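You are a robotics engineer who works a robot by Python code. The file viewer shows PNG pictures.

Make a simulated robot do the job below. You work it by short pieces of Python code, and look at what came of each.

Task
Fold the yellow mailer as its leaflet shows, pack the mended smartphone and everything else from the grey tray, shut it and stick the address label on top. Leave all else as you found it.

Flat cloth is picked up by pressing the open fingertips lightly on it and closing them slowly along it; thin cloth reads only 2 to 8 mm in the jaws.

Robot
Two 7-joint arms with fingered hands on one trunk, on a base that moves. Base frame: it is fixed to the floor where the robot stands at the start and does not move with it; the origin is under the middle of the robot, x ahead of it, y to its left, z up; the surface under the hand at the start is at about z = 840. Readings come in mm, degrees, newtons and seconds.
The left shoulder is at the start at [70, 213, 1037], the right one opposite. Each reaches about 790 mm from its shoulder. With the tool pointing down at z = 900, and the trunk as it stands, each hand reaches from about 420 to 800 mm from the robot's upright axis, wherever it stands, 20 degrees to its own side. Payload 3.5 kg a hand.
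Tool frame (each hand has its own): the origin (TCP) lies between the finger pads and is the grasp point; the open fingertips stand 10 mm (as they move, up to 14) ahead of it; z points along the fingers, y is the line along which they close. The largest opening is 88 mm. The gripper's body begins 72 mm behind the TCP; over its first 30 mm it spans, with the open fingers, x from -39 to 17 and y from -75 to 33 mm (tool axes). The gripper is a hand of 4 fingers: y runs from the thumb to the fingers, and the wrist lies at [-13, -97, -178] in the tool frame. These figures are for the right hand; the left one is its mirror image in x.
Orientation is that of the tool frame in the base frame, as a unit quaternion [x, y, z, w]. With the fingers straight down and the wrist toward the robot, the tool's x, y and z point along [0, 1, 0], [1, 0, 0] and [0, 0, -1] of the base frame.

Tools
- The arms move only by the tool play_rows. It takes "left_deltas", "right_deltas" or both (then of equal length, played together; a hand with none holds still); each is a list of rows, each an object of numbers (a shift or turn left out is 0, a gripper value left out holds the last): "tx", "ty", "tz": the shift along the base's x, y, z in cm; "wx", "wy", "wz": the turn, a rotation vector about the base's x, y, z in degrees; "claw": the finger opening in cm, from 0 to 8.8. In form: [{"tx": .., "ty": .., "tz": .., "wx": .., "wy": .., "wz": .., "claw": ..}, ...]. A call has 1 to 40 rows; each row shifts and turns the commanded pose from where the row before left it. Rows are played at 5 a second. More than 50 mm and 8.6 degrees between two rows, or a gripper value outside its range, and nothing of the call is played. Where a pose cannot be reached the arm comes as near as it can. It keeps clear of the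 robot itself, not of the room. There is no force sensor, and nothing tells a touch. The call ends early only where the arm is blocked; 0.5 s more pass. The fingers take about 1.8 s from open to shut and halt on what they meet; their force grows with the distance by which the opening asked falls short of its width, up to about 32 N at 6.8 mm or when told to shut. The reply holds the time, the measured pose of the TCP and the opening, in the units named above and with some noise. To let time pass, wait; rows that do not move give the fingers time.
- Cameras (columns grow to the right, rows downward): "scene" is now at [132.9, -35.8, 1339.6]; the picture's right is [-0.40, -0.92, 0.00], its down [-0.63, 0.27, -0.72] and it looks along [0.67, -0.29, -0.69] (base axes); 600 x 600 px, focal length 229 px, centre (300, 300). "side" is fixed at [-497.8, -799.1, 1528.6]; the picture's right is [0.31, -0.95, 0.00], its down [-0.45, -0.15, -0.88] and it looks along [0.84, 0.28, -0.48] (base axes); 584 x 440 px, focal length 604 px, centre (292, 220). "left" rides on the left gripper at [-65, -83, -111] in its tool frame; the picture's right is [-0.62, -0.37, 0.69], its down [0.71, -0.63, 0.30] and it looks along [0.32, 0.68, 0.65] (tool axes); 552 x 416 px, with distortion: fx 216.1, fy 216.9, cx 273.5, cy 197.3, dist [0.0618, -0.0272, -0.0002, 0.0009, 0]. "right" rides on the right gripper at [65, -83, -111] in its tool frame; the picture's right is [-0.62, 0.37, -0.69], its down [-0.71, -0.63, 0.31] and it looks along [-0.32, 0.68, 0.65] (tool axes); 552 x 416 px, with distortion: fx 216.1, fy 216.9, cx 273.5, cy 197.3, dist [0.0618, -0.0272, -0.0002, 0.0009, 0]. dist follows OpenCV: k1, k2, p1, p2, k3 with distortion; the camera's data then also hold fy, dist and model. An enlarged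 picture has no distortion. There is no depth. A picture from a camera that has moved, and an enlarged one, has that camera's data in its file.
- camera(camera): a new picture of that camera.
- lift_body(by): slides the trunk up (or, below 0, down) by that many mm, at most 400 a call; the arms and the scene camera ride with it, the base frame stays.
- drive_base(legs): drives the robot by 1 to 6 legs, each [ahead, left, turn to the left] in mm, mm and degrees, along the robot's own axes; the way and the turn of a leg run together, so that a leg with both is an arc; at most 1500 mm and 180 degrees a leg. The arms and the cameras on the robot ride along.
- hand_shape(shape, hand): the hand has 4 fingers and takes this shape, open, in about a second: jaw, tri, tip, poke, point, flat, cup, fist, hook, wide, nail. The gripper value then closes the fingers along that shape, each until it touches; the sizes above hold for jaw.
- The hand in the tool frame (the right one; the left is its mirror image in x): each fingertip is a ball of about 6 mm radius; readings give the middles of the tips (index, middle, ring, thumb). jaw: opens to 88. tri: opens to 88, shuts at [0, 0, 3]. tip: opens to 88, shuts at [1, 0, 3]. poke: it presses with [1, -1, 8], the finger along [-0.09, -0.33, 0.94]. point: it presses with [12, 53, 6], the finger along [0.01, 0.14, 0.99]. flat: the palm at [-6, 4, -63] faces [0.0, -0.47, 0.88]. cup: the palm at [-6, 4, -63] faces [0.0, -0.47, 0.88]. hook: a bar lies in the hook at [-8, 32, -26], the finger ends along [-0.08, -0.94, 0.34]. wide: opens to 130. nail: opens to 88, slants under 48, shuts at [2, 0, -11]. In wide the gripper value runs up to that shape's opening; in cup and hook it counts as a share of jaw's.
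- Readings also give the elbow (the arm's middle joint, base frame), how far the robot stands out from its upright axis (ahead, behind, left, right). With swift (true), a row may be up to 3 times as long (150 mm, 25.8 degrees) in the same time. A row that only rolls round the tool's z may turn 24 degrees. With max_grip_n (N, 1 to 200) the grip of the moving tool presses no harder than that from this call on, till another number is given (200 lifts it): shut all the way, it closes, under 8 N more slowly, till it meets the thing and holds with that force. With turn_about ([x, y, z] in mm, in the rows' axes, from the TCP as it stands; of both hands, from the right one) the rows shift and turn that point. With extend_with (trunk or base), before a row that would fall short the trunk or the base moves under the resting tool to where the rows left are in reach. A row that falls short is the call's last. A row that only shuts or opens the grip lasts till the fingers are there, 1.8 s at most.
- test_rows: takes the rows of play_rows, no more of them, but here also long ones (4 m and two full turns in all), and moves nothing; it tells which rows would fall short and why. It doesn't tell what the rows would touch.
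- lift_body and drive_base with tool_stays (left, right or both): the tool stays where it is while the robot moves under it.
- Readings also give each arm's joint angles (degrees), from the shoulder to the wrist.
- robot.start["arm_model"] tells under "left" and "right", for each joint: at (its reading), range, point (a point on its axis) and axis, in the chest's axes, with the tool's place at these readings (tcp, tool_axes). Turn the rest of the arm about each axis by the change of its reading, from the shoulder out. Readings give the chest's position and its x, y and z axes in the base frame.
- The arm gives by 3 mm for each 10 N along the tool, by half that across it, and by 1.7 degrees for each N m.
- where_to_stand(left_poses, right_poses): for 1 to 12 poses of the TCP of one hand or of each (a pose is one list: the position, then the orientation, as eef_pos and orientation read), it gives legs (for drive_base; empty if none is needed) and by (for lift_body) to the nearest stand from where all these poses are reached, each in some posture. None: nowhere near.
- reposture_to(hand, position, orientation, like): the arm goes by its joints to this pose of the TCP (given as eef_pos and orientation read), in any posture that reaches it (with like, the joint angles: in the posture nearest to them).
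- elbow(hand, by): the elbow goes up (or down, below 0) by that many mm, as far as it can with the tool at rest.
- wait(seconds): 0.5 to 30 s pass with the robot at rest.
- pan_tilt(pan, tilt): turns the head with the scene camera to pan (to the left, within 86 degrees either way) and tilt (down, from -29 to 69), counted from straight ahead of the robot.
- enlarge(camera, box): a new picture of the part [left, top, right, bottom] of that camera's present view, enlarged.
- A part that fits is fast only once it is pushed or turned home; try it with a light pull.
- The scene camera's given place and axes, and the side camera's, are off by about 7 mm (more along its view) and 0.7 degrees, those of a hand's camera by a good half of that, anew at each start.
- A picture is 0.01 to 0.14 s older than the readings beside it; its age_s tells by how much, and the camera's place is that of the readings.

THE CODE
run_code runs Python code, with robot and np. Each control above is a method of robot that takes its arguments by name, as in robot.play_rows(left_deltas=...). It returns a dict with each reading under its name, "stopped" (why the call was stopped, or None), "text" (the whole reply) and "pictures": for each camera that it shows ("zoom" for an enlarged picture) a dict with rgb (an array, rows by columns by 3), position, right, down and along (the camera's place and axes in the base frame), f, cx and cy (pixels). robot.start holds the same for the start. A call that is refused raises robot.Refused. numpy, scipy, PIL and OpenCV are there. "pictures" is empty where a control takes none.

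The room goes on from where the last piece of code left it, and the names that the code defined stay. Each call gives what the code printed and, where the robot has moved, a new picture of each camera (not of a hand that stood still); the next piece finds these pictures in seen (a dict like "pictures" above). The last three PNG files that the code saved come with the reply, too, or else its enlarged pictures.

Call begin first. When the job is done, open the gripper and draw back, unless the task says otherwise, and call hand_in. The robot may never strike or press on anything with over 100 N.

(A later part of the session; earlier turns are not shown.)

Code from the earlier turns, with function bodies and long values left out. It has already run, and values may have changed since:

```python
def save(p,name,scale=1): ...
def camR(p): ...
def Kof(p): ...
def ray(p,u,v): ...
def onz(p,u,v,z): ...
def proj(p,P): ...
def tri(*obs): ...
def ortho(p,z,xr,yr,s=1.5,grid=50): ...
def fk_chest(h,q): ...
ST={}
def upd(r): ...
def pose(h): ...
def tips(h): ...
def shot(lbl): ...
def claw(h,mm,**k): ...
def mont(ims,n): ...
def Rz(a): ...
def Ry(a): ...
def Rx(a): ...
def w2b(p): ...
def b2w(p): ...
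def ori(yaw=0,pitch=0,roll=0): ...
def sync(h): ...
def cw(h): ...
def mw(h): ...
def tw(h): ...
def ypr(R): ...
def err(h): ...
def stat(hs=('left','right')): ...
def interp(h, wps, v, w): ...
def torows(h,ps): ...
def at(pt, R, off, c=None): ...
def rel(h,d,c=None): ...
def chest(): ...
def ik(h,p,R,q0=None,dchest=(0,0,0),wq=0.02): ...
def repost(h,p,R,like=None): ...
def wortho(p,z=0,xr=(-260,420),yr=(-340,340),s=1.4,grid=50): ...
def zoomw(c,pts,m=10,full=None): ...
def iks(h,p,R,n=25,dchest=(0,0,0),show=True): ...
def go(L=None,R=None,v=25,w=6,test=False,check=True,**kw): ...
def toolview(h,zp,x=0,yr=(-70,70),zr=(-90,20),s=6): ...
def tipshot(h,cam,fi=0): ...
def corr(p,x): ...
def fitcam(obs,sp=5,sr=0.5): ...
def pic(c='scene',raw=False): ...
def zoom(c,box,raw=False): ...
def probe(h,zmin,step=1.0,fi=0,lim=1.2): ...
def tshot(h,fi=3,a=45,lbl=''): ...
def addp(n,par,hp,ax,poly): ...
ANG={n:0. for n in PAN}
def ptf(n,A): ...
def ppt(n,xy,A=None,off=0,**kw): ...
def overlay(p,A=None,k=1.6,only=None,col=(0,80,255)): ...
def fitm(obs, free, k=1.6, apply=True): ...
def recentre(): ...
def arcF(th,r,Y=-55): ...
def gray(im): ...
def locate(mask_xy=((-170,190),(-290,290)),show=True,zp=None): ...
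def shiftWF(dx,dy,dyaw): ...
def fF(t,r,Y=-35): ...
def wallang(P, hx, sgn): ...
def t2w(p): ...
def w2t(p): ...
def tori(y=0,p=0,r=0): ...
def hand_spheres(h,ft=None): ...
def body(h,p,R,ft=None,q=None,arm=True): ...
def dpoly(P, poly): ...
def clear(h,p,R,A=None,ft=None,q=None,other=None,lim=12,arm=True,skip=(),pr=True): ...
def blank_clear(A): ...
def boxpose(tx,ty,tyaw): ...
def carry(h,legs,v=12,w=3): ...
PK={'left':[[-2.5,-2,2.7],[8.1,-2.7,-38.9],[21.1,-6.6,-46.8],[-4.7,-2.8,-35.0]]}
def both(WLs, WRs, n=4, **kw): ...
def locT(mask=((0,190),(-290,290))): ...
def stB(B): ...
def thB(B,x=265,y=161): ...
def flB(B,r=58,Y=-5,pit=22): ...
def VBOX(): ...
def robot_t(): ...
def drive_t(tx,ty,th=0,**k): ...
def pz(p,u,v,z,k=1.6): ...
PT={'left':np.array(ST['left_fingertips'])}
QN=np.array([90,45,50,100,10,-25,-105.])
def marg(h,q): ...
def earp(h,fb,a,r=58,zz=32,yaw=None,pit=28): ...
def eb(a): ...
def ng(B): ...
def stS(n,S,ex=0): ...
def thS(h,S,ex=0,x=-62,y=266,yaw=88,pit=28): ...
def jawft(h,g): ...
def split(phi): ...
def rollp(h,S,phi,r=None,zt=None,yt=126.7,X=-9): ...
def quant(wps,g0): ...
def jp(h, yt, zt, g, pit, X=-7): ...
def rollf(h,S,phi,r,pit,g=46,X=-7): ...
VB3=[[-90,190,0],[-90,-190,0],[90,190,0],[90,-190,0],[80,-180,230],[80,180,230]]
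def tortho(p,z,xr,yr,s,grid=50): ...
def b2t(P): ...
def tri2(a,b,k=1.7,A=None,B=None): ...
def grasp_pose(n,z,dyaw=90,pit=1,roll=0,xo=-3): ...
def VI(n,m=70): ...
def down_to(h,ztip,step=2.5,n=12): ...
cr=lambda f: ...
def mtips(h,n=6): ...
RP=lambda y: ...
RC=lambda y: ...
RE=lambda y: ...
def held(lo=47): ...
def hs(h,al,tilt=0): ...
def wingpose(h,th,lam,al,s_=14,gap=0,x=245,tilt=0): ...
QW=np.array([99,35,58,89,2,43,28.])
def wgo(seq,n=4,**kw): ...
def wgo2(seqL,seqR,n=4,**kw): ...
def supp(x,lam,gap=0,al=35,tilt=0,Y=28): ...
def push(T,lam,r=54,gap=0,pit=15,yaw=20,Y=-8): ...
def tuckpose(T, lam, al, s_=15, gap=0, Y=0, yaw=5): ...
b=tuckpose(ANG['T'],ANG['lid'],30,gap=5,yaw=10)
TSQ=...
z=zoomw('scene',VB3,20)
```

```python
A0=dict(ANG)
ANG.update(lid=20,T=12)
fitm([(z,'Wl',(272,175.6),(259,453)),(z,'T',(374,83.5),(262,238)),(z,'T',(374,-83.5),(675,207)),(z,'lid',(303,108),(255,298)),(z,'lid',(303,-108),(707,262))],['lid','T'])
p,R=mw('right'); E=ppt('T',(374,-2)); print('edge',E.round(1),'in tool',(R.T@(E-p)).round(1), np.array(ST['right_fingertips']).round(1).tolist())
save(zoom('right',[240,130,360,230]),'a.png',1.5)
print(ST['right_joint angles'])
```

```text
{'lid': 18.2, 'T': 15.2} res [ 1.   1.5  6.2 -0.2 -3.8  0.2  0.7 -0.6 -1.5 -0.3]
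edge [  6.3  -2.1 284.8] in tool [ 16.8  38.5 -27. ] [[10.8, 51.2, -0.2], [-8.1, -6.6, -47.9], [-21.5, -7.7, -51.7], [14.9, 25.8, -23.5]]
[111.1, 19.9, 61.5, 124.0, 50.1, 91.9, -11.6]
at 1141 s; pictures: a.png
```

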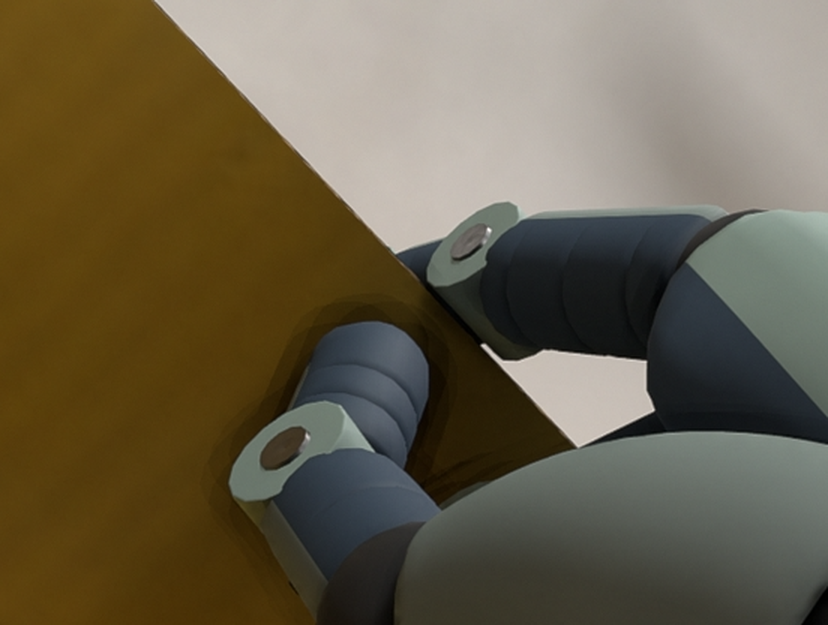

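```python
def tv(T,lam,al,Y=-2,yaw=10,off=(14,40,-27)): return at(ppt('T',(374,Y),T=T,lid=lam),ori(yaw,90-al),off)
go(R=[tv(32,12,29),tv(42,7,27),tv(52,2,25)],v=2.5,w=1)
stat(('right',)); print(np.array(ST['right_fingertips']).round(1).tolist())
z=zoomw('scene',VB3,20); save(overlay(z,dict(ANG,T=52,lid=2)),'a.png')
save(zoom('right',[220,110,380,250]),'b.png',1.2)
```

```text
R tcp [ 36.1 -14.3 228.9] ypr [ 9.  65.5  1. ] err [-2.1  1.   3.4] [ 0.5 -0.5 -0.1] gap 80.8 idx [ 55.6   0.8 274.1] th [ 23.   -1.7 262.2] q [114  11  50 116  50  95   1]
[[11.8, 50.1, 1.1], [-8.1, -6.6, -47.9], [-21.5, -7.7, -51.7], [14.9, 25.8, -23.5]]
at 1144 s; pictures: scene, right, side, a.png, b.png
```

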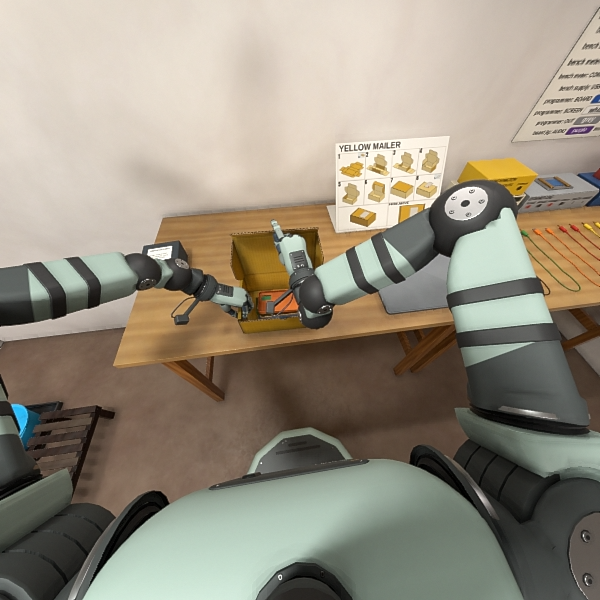

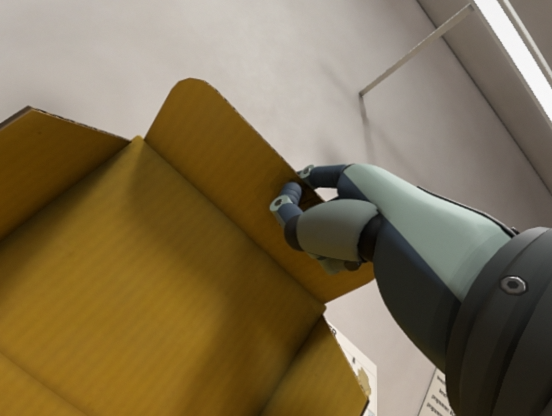

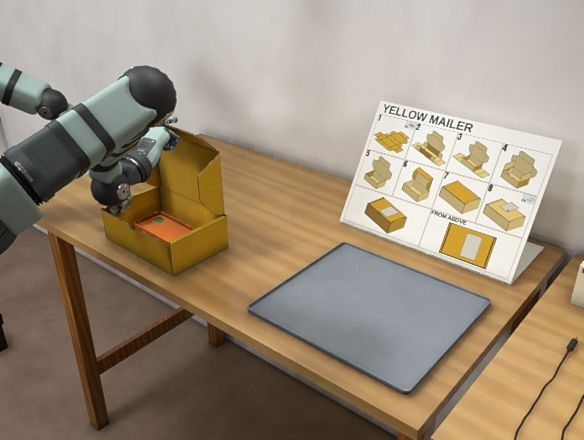

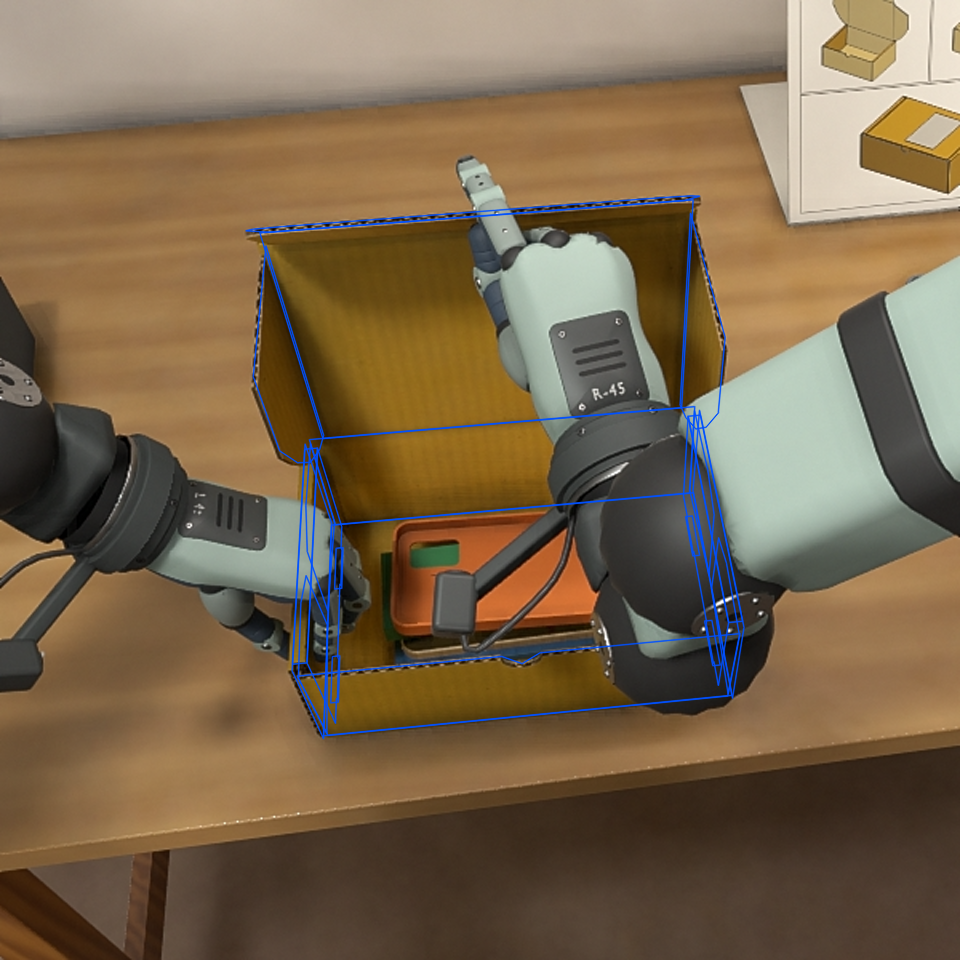

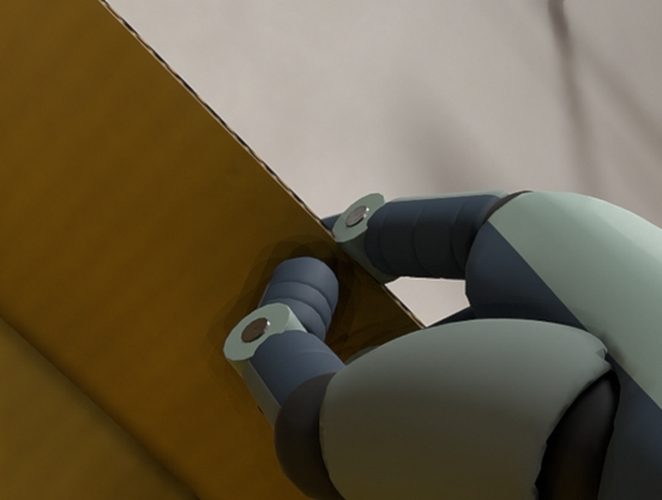

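```python
FT=np.array(ST['right_fingertips'])
def tb(T,lam,r,al,Y=-2,yaw=10,gap=0): return at(ppt('T',(303+r,Y),off=-7.5-gap,T=T,lid=lam),ori(yaw,90-al),[12,51,0.5])
SQ=[(80,2,45,26),(88,2,49,28),(96,1,52,32),(106,-1,53,38),(116,-4,53,46),(124,-6,53,52),(132,-8,53,57)]
q=None
for s in SQ:
    q=clear('right',*tb(*s),A={'T':s[0],'lid':s[1]},ft=FT,q=q,lim=12,other=(*cw('left'),None))
go(R=[tv(62,2,25),tv(72,2,25)]+[tb(*s) for s in SQ[:3]],v=3,w=1.5)
stat(('right',)); print(np.array(ST['right_fingertips']).round(1).tolist())
z=zoomw('scene',VB3,20); save(overlay(z,dict(ANG,T=96,lid=1)),'a.png')
save(zoom('right',[220,110,380,250]),'b.png',1.2)
```

```text
[ 20. -19. 199.] ik0 [110  12  50 118  49  99  -1] [(-1, 'T', 'idxtip'), (4, 'T', 'thtip')]
[ 13. -19. 194.] ik0 [109  14  52 120  48  99  -4] [(-1, 'T', 'idxtip'), (5, 'T', 'thtip')]
[  8. -20. 189.] ik0 [109  16  55 122  48  95  -7] [(-1, 'T', 'idxtip'), (9, 'T', 'thtip')]
[  8. -21. 185.] ik0 [108  19  59 123  49  87 -11] [(-1, 'T', 'idxtip')]
[ 12. -22. 182.] ik0 [106  23  68 122  56  76 -13] [(-1, 'T', 'idxtip')]
[ 15. -23. 180.] ik0 [107  24  71 121  60  67 -12] [(-1, 'T', 'idxtip')]
[ 19. -23. 177.] ik0 [108  24  72 118  60  59 -14] [(-1, 'T', 'idxtip')]
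R tcp [  9.1 -18.4 192.2] ypr [10.1 58.4 -0.2] err [0.7 1.2 2.9] [-0.1 -0.4 -0.1] gap 0.0 idx [ 34.2  -2.4 238.8] th [  0.2  -4.7 226.5] q [108  16  56 122  50  95  -8]
[[11.3, 54.1, -1.1], [-8.1, -6.6, -47.9], [-21.5, -7.7, -51.7], [14.9, 25.8, -23.5]]
at 1149 s; pictures: scene, right, side, a.png, b.png
```

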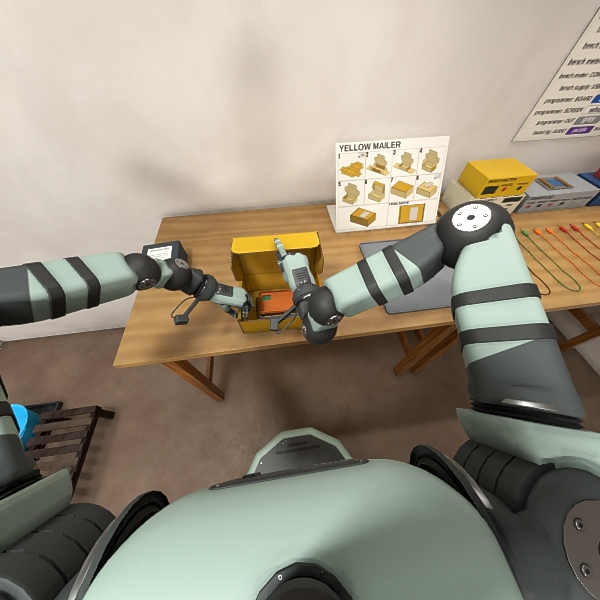

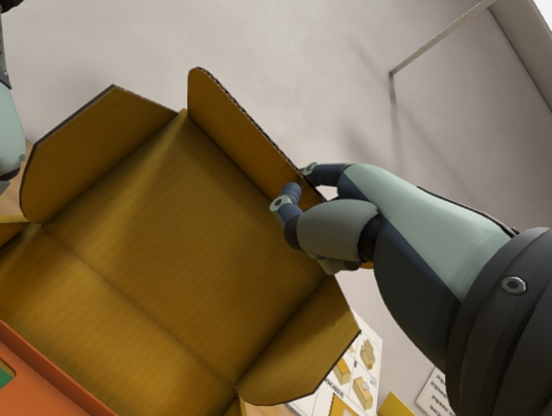

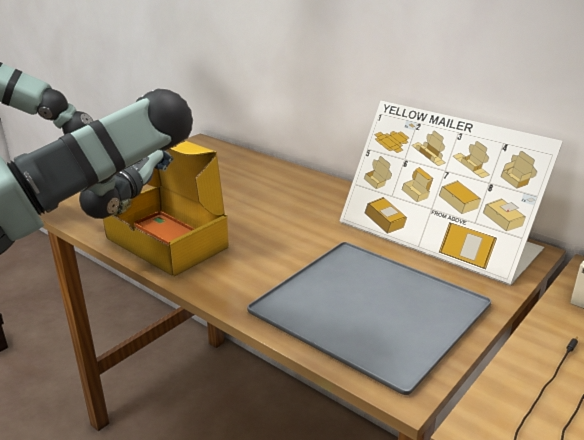

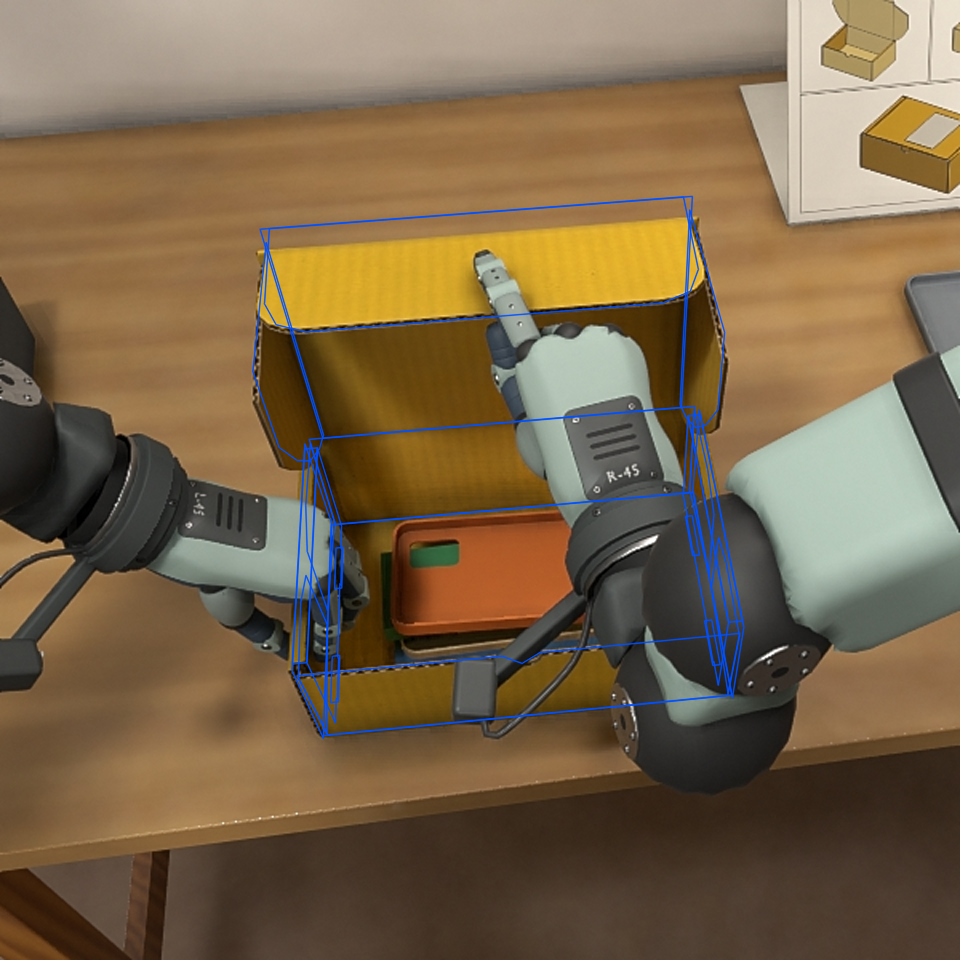

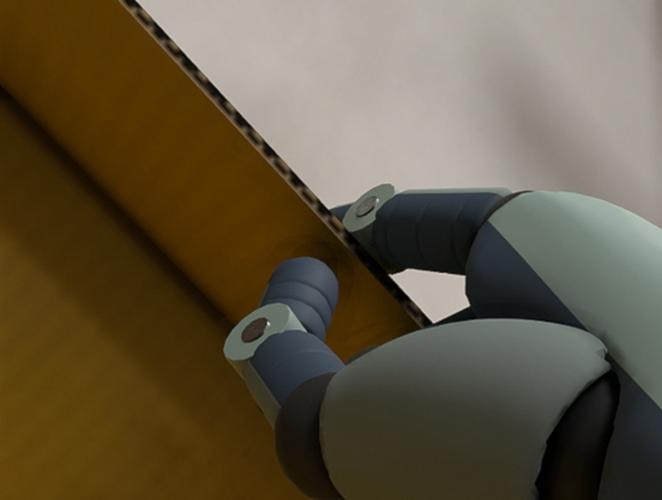

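```python
ANG.update(lid=7,T=83)
fitm([(z,'Wl',(272,175.6),(255,399)),(z,'T',(374,83.5),(297,332)),(z,'T',(374,-83.5),(672,298)),(z,'lid',(303,108),(258,252)),(z,'lid',(303,-108),(698,218))],['lid','T'])
p,R=mw('right'); E=ppt('T',(374,-2)); Et=R.T@(E-p); print('edge',E.round(1),'in tool',Et.round(1))
o=(14,41,float(Et[2]))
go(R=[tv(T,l,al,off=o) for T,l,al in [(75,6,28),(62,5,24),(50,4,20),(38,4,18),(28,4,18)]],v=3,w=1.5)
go(R=[rel('right',[-22,0,2])],v=5)
stat(('right',))
z=zoomw('scene',VB3,20); save(overlay(z,dict(ANG,T=45,lid=4)),'a.png')
save(zoomw('side',VB3,20),'b.png',1.5)
```

```text
{'lid': 7.3, 'T': 77.0} res [-0.2  1.5 -0.5 -1.2 -2.7  1.3 -0.2 -0.7 -0.8 -0.6]
edge [ -0.6  -1.9 239.1] in tool [ 17.8  36.4 -30.4]
R tcp [ 41.4 -14.3 244.2] ypr [ 9.5 71.7  0.4] err [0.9 0.1 0.1] [ 0.1  0.3 -0.1] gap 0.0 idx [ 55.9  -0.3 294.9] th [ 24.9  -1.7 276.4] q [113   9  50 114  52 102   4]
at 1156 s; pictures: scene, right, side, a.png, b.png
```

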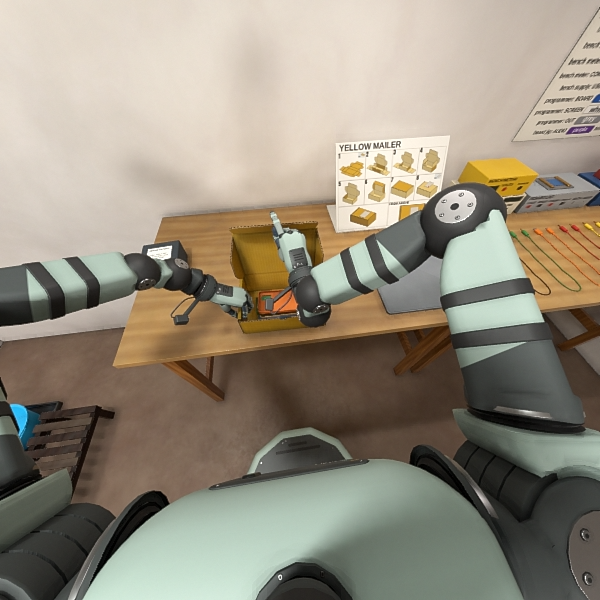

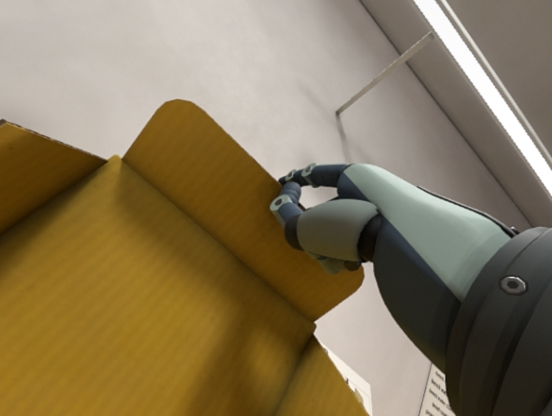

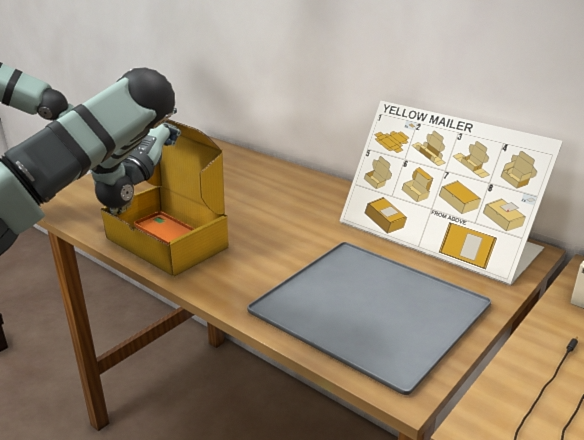

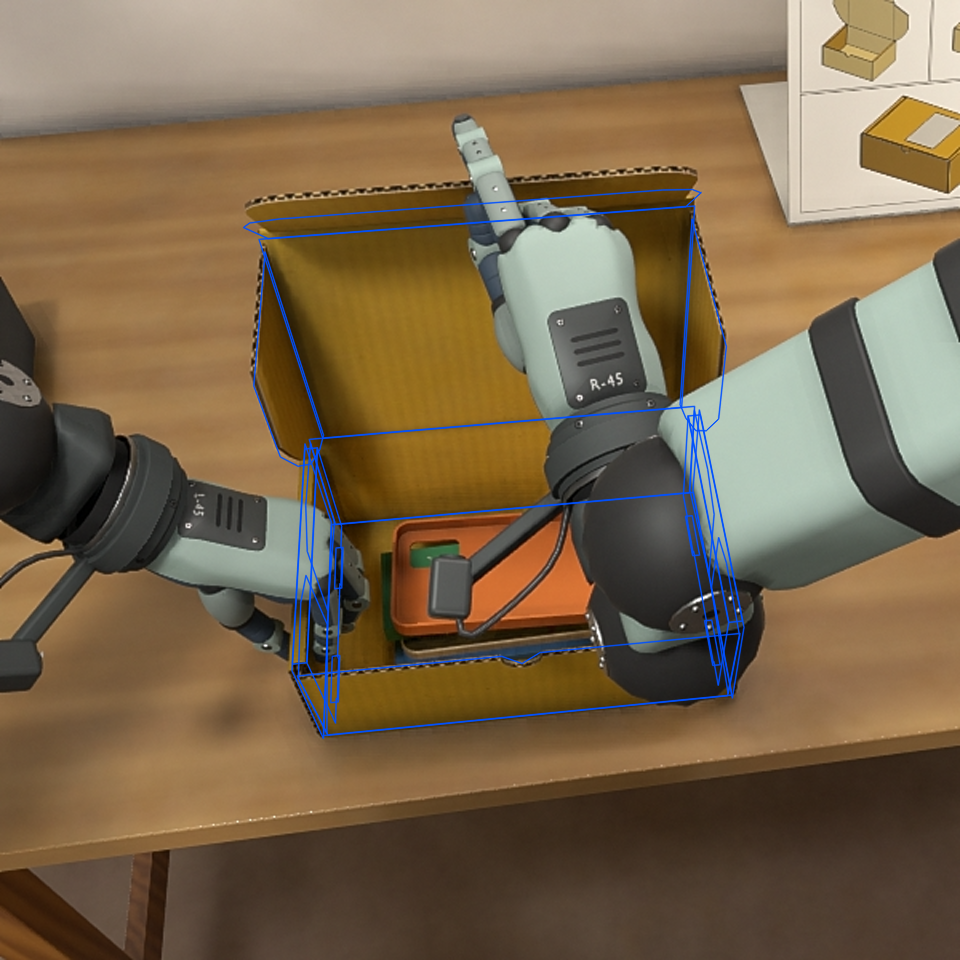

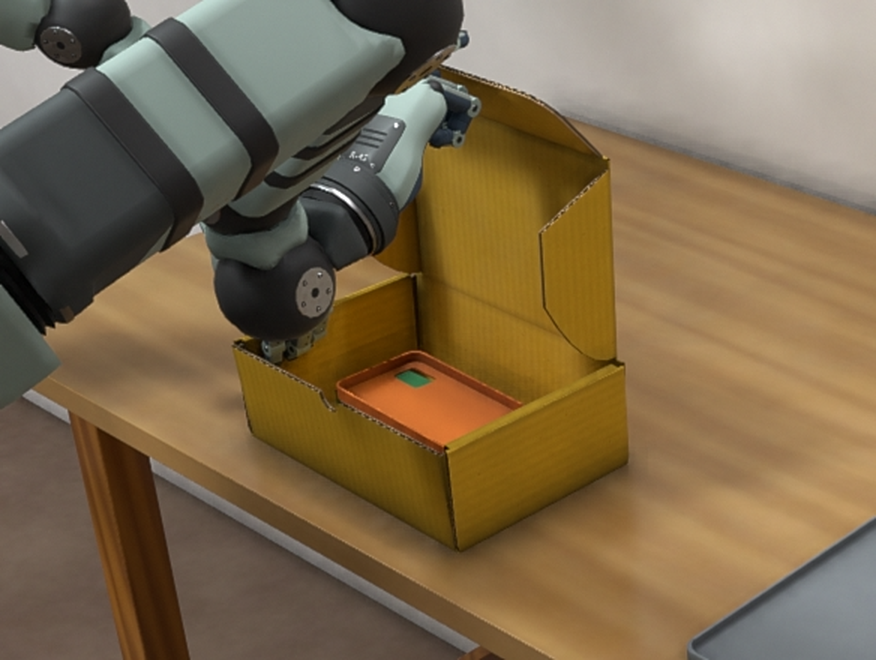

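```python
ANG.update(lid=3,T=38)
fitm([(z,'Wl',(272,175.6),(253,373)),(z,'T',(374,83.5),(270,200)),(z,'T',(374,-83.5),(665,170)),(z,'lid',(303,108),(259,238)),(z,'lid',(303,-108),(695,204))],['lid','T'])
o=(14,42,-14)
b=tv(ANG['T'],ANG['lid'],20,off=o)
go(R=[(b[0]+[0,0,3],b[1]),b],v=3,w=1.5)
go(R=[tv(T,l,20,off=o) for T,l in [(52,0),(64,-2),(76,-3),(88,-2)]],v=3,w=1.5)
stat(('right',)); print(np.array(ST['right_fingertips']).round(1).tolist())
z=zoomw('scene',VB3,20); save(overlay(z,dict(ANG,T=85,lid=-2)),'a.png')
save(zoom('right',[220,110,380,250]),'b.png',1.2)
```

```text
{'lid': 2.7, 'T': 41.3} res [-0.1  3.9  4.6 -0.6 -3.1  0.3 -0.  -2.2 -1.1 -1.7]
R tcp [ 24.9 -16.5 192.9] ypr [ 9.9 70.1 -0.1] err [0.5 0.1 0.5] [-0.  -0.1 -0.2] gap 80.5 idx [ 40.8  -2.9 241. ] th [  9.3  -3.7 225.4] q [106   8  47 114  49 107   2]
[[10.7, 51.4, 0.6], [-8.1, -6.6, -47.9], [-21.5, -7.7, -51.7], [15.3, 26.1, -23.4]]
at 1161 s; pictures: scene, right, side, a.png, b.png
```

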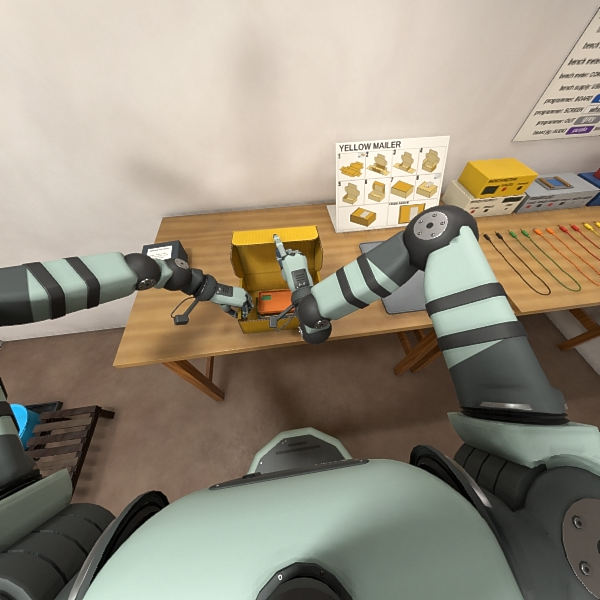

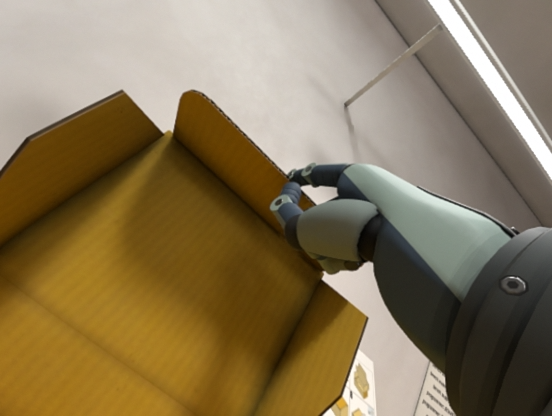

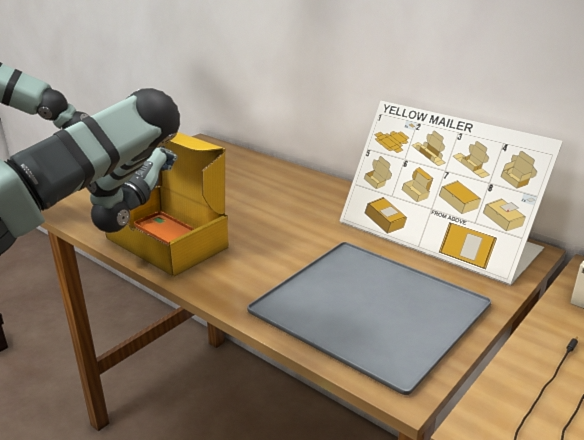

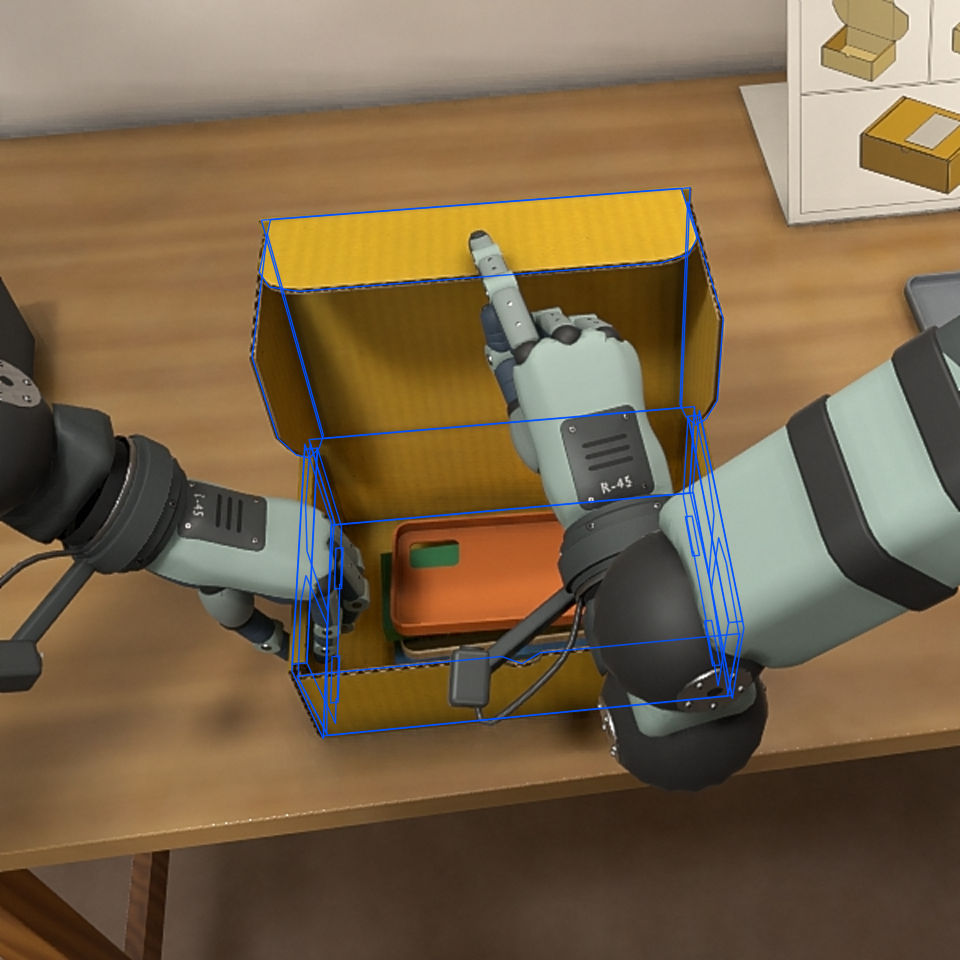

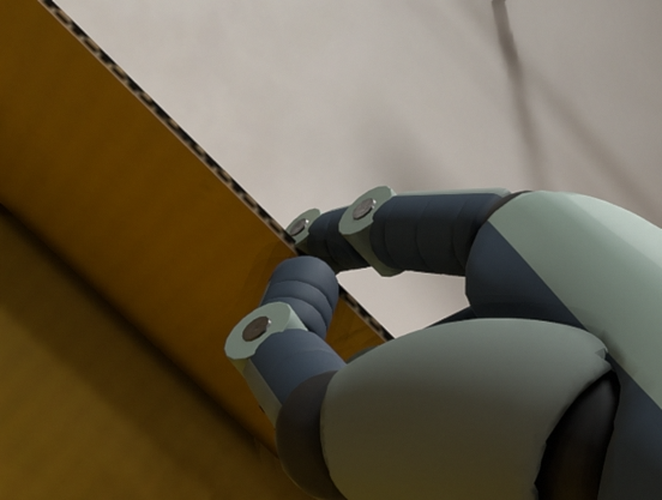

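```python
SQ=[(97,-2,57,24),(107,-3,57,32),(117,-5,56,40),(126,-6,56,47),(135,-7,56,53)]
go(R=[tb(*s) for s in SQ],v=3,w=2)
stat(('right',)); print(np.array(ST['right_fingertips']).round(1).tolist())
z=zoomw('scene',VB3,20); save(overlay(z,dict(ANG,T=131,lid=-7)),'a.png')
save(zoomw('side',VB3,20),'b.png',1.5)
```

```text
R tcp [ 16.6 -22.6 173.8] ypr [10.1 37.8 -0.1] err [-1.1  0.1  4. ] [ 0.1 -0.8  0. ] gap 0.0 idx [ 56.1  -4.5 207.5] th [ 20.1  -6.4 208.3] q [110  21  66 120  57  66 -10]
[[10.9, 53.9, -0.8], [-8.1, -6.6, -47.9], [-21.5, -7.7, -51.7], [15.3, 26.1, -23.4]]
at 1165 s; pictures: scene, right, side, a.png, b.png
```

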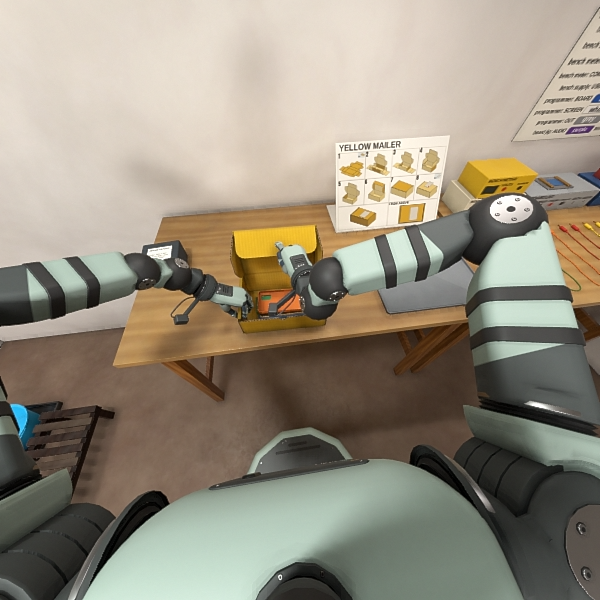

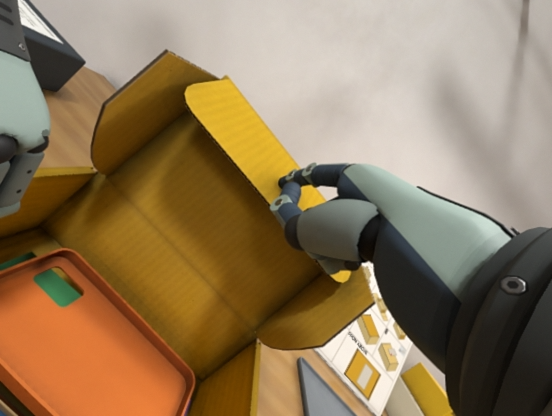

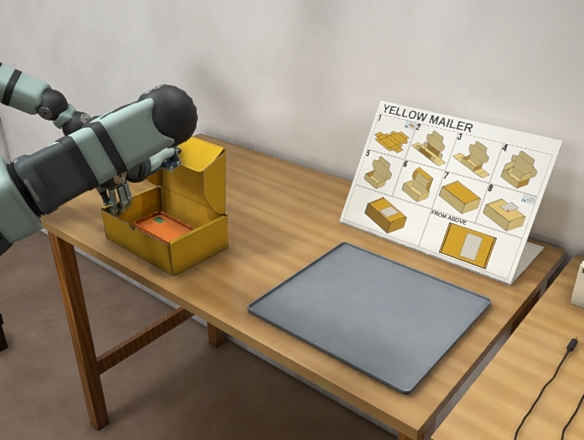

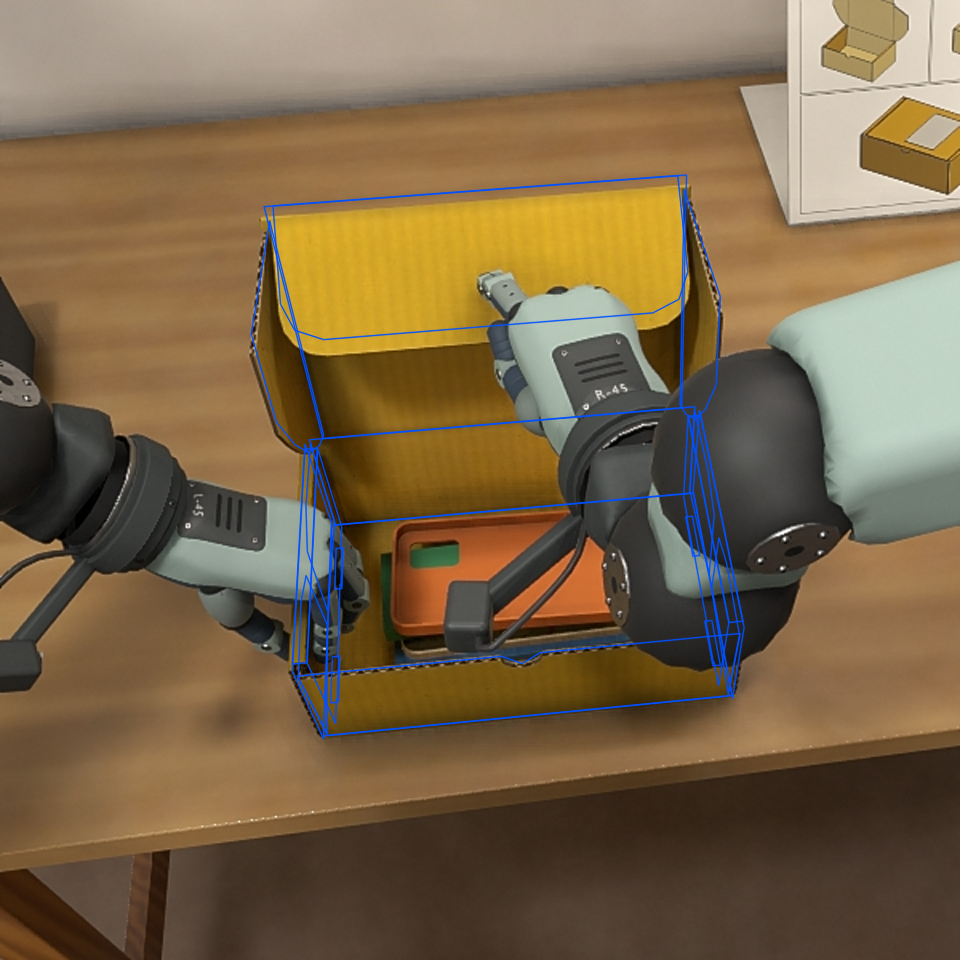

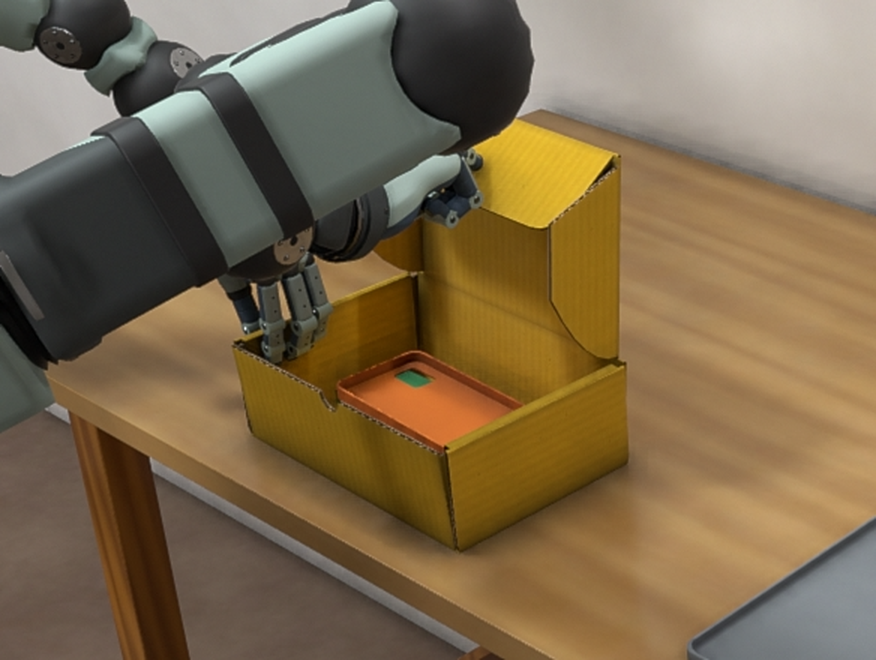

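```python
ANG.update(lid=-3,T=123)
fitm([(z,'T',(374,83.5),(318,356)),(z,'T',(374,-83.5),(655,330)),(z,'lid',(303,108),(263,217)),(z,'lid',(303,-108),(690,185))],['lid','T'])
SQ=[(126,-5,52,50),(116,-4,51,46),(106,-3,50,44),(96,-2,50,42),(86,-2,50,42),(74,-2,50,42)]
go(R=[tb(*s) for s in SQ],v=3,w=2)
go(R=[rel('right',[-30,0,30])],v=10)
go(R=[([-20,-250,330],ori(25,30))],v=25)
z=zoomw('scene',VB3,20); save(overlay(z,dict(ANG,T=88,lid=-1)),'a.png')
save(zoomw('side',VB3,20),'b.png',1.5)
```

```text
{'lid': -2.2, 'T': 127.6} res [ 2.6 -0.6  0.2 -1.4 -1.2  1.3 -0.2  1. ]
at 1174 s; pictures: scene, right, side, a.png, b.png
```

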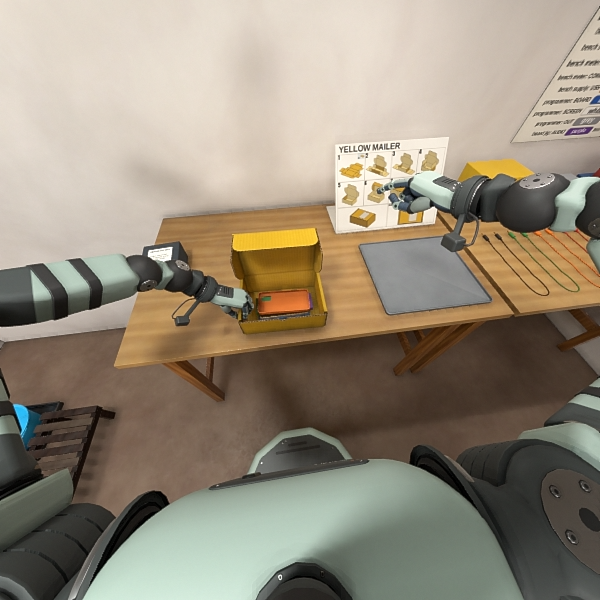

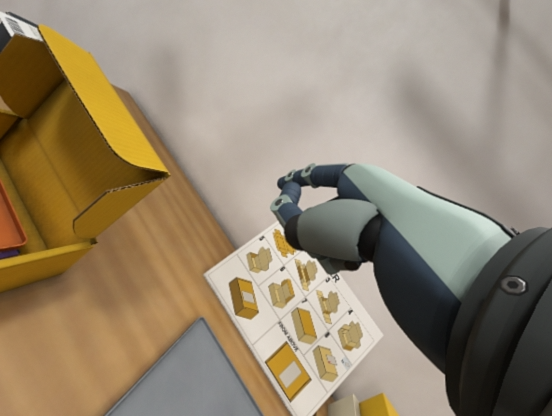

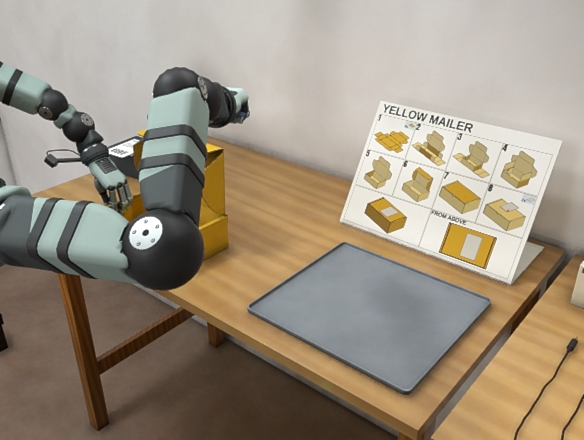

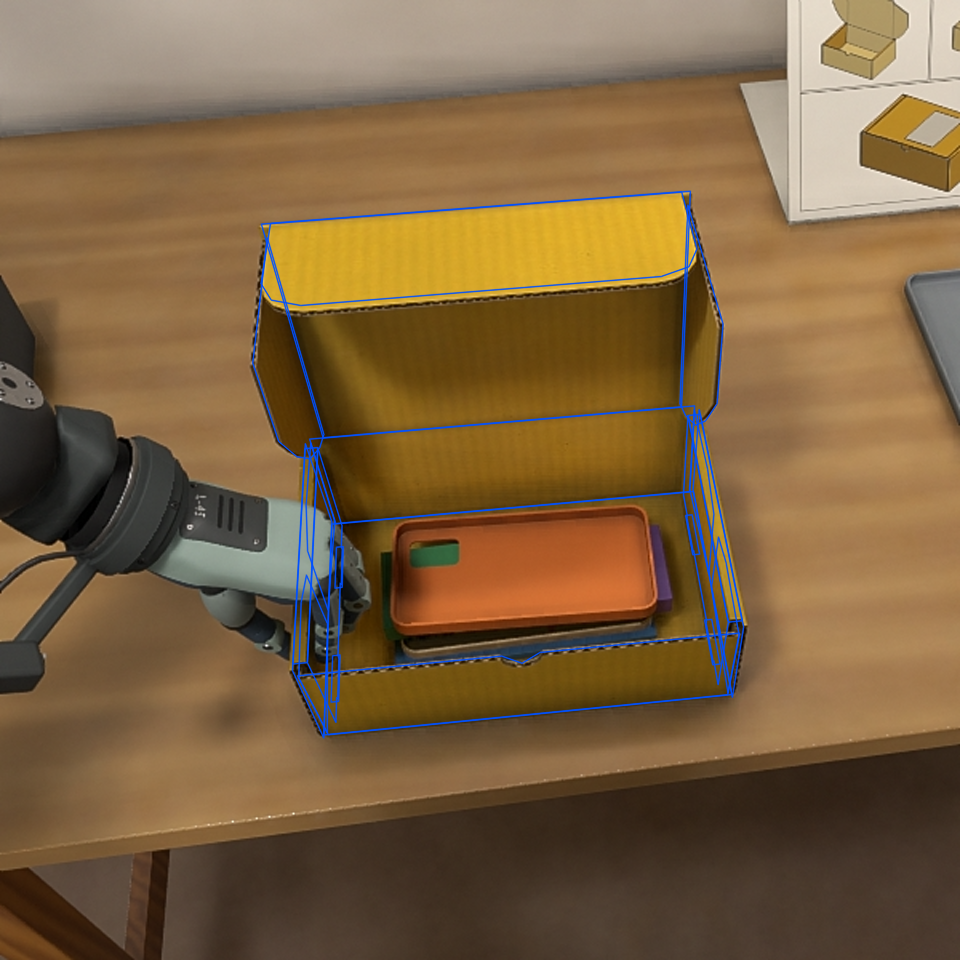

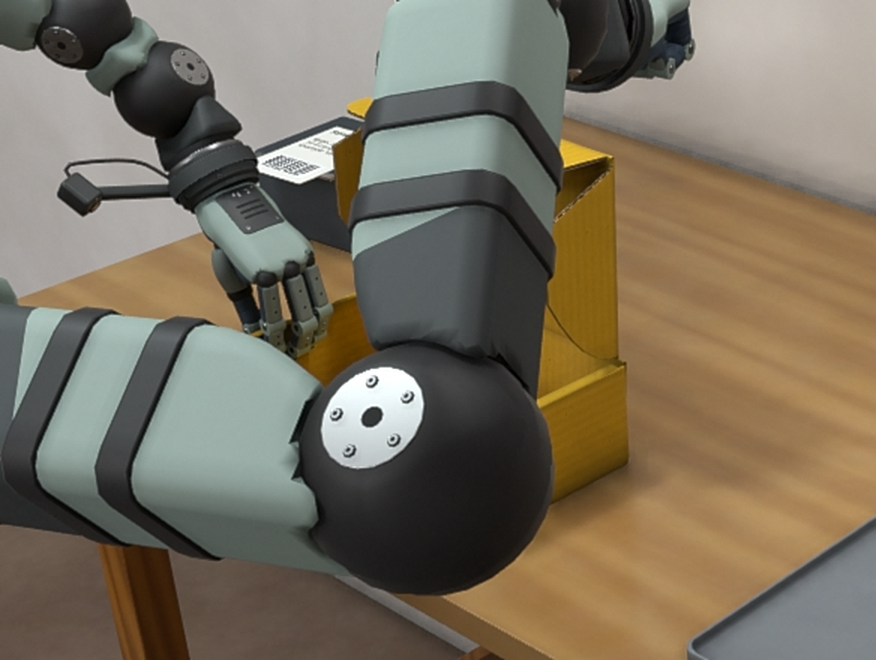

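```python
ANG.update(lid=-1,T=91)
claw('left',36); upd(robot.wait(seconds=0.5))
go(L=[rel('left',[-5,0,45]),rel('left',[-30,120,130])],v=12)
go(L=[([-60,330,280],ori(-60,10))])
drive_t(-490,0)
upd(robot.hand_shape(shape='poke',hand='left'))
z=zoomw('scene',VB3,20); save(overlay(z),'a.png')
def Bof(lam): return 86.6+3.4*min(1,max(0,(lam-10)/30))
def lidp(lam,x=285,Y=20,gap=0,yaw=-60,pit=8): return at(ppt('lid',(x,Y),off=-7.5-gap,lid=lam,B=Bof(lam)),ori(yaw,pit),PK['left'][0])
def stopp(gap=0,zz=45,Y=0,yaw=45,al=45): return at(ppt('F',(-76.2-zz,Y),off=-7.5-gap),ori(yaw,90-al),PT['right'][0])
def tuckp(lam,T,r=38,gap=0,Y=-5,yaw=45,al=45): return at(ppt('T',(303+r,Y),off=-7.5-gap,lid=lam,B=90,T=T),ori(yaw,90-al),PT['right'][0])
ql=QN;qr=QW
for lam in (0,20,40,55,65,90):
    b=stopp() if lam<50 else tuckp(min(lam,70),107,gap=0 if lam<80 else 30)
    A={'lid':lam,'B':Bof(lam),'T':91 if lam<50 or lam>80 else 107,'Wl':88,'Wr':88}
    print(lam);ql=clear('left',*lidp(lam),A=A,ft=PK['left'],q=ql,lim=12,other=(*b,PT['right'])); qr=clear('right',*b,A=A,ft=PT['right'],q=qr,lim=12); print(marg('left',ql).round(),marg('right',qr).round(), ppt('T',(374,0),A=dict(ANG,**A)).round(0))
```

```text
robot (array([-485.2,    2.9,    0. ]), 0.10000000000000142)
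0
[ 98.  17. 212.] ik2 [100  -5  38  12   1 -62 -57] [(0, 'lid', 'idxtip'), (2, 'lid', 'idxDIP'), (3, 'T', 'idxDIP'), (3, 'T', 'thIP')]
[-105.  -32.    9.] ik0 [  82   33   32  103  -58   20 -106] [(0, 'F', 'idxtip'), (7, 'F', 'ringPIP')]
10.0 26.0 [ 17.  -0. 231.]
20
[ 49.  18. 209.] ik0 [118   8  38  57   1 -39 -57] [(0, 'lid', 'idxtip'), (8, 'T', 'thIP'), (9, 'lid', 'idxDIP'), (10, 'T', 'idxDIP')]
[-105.  -32.    9.] ik0 [  82   33   32  103  -58   20 -106] [(0, 'F', 'idxtip'), (7, 'F', 'ringPIP')]
31.0 26.0 [-35.   1. 198.]
40
[  0.  20. 187.] ik0 [124  14  37  77   1 -27 -58] [(0, 'lid', 'idxtip')]
[-105.  -32.    9.] ik0 [  82   33   32  103  -58   20 -106] [(0, 'F', 'idxtip'), (7, 'F', 'ringPIP')]
37.0 26.0 [-74.   3. 147.]
55
[-24.  21. 164.] ik0 [125  16  36  86   1 -20 -59] [(0, 'lid', 'idxtip')]
[-83. -38.  94.] ik0 [ 99  38  32 113 -47  22 -99] [(0, 'T', 'idxtip'), (5, 'T', 'ringPIP')]
39.0 31.0 [-69.   2.  97.]
65
[-37.  21. 145.] ik0 [124  17  36  90   0 -16 -60] [(0, 'lid', 'idxtip')]
[-90. -38.  69.] ik0 [  94   37   32  111  -51   21 -102] [(0, 'T', 'idxtip'), (6, 'T', 'ringPIP')]
40.0 33.0 [-70.   2.  72.]
90
[-52.  22.  90.] ik0 [119  17  34  93  -2  -9 -63] [(0, 'lid', 'idxtip')]
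[-122.  -36.   58.] ik0 [  91   38   31  116  -56   22 -110] []
40.0 28.0 [-73.   3.   9.]
at 1186 s; pictures: scene, right, left, side, a.png
```

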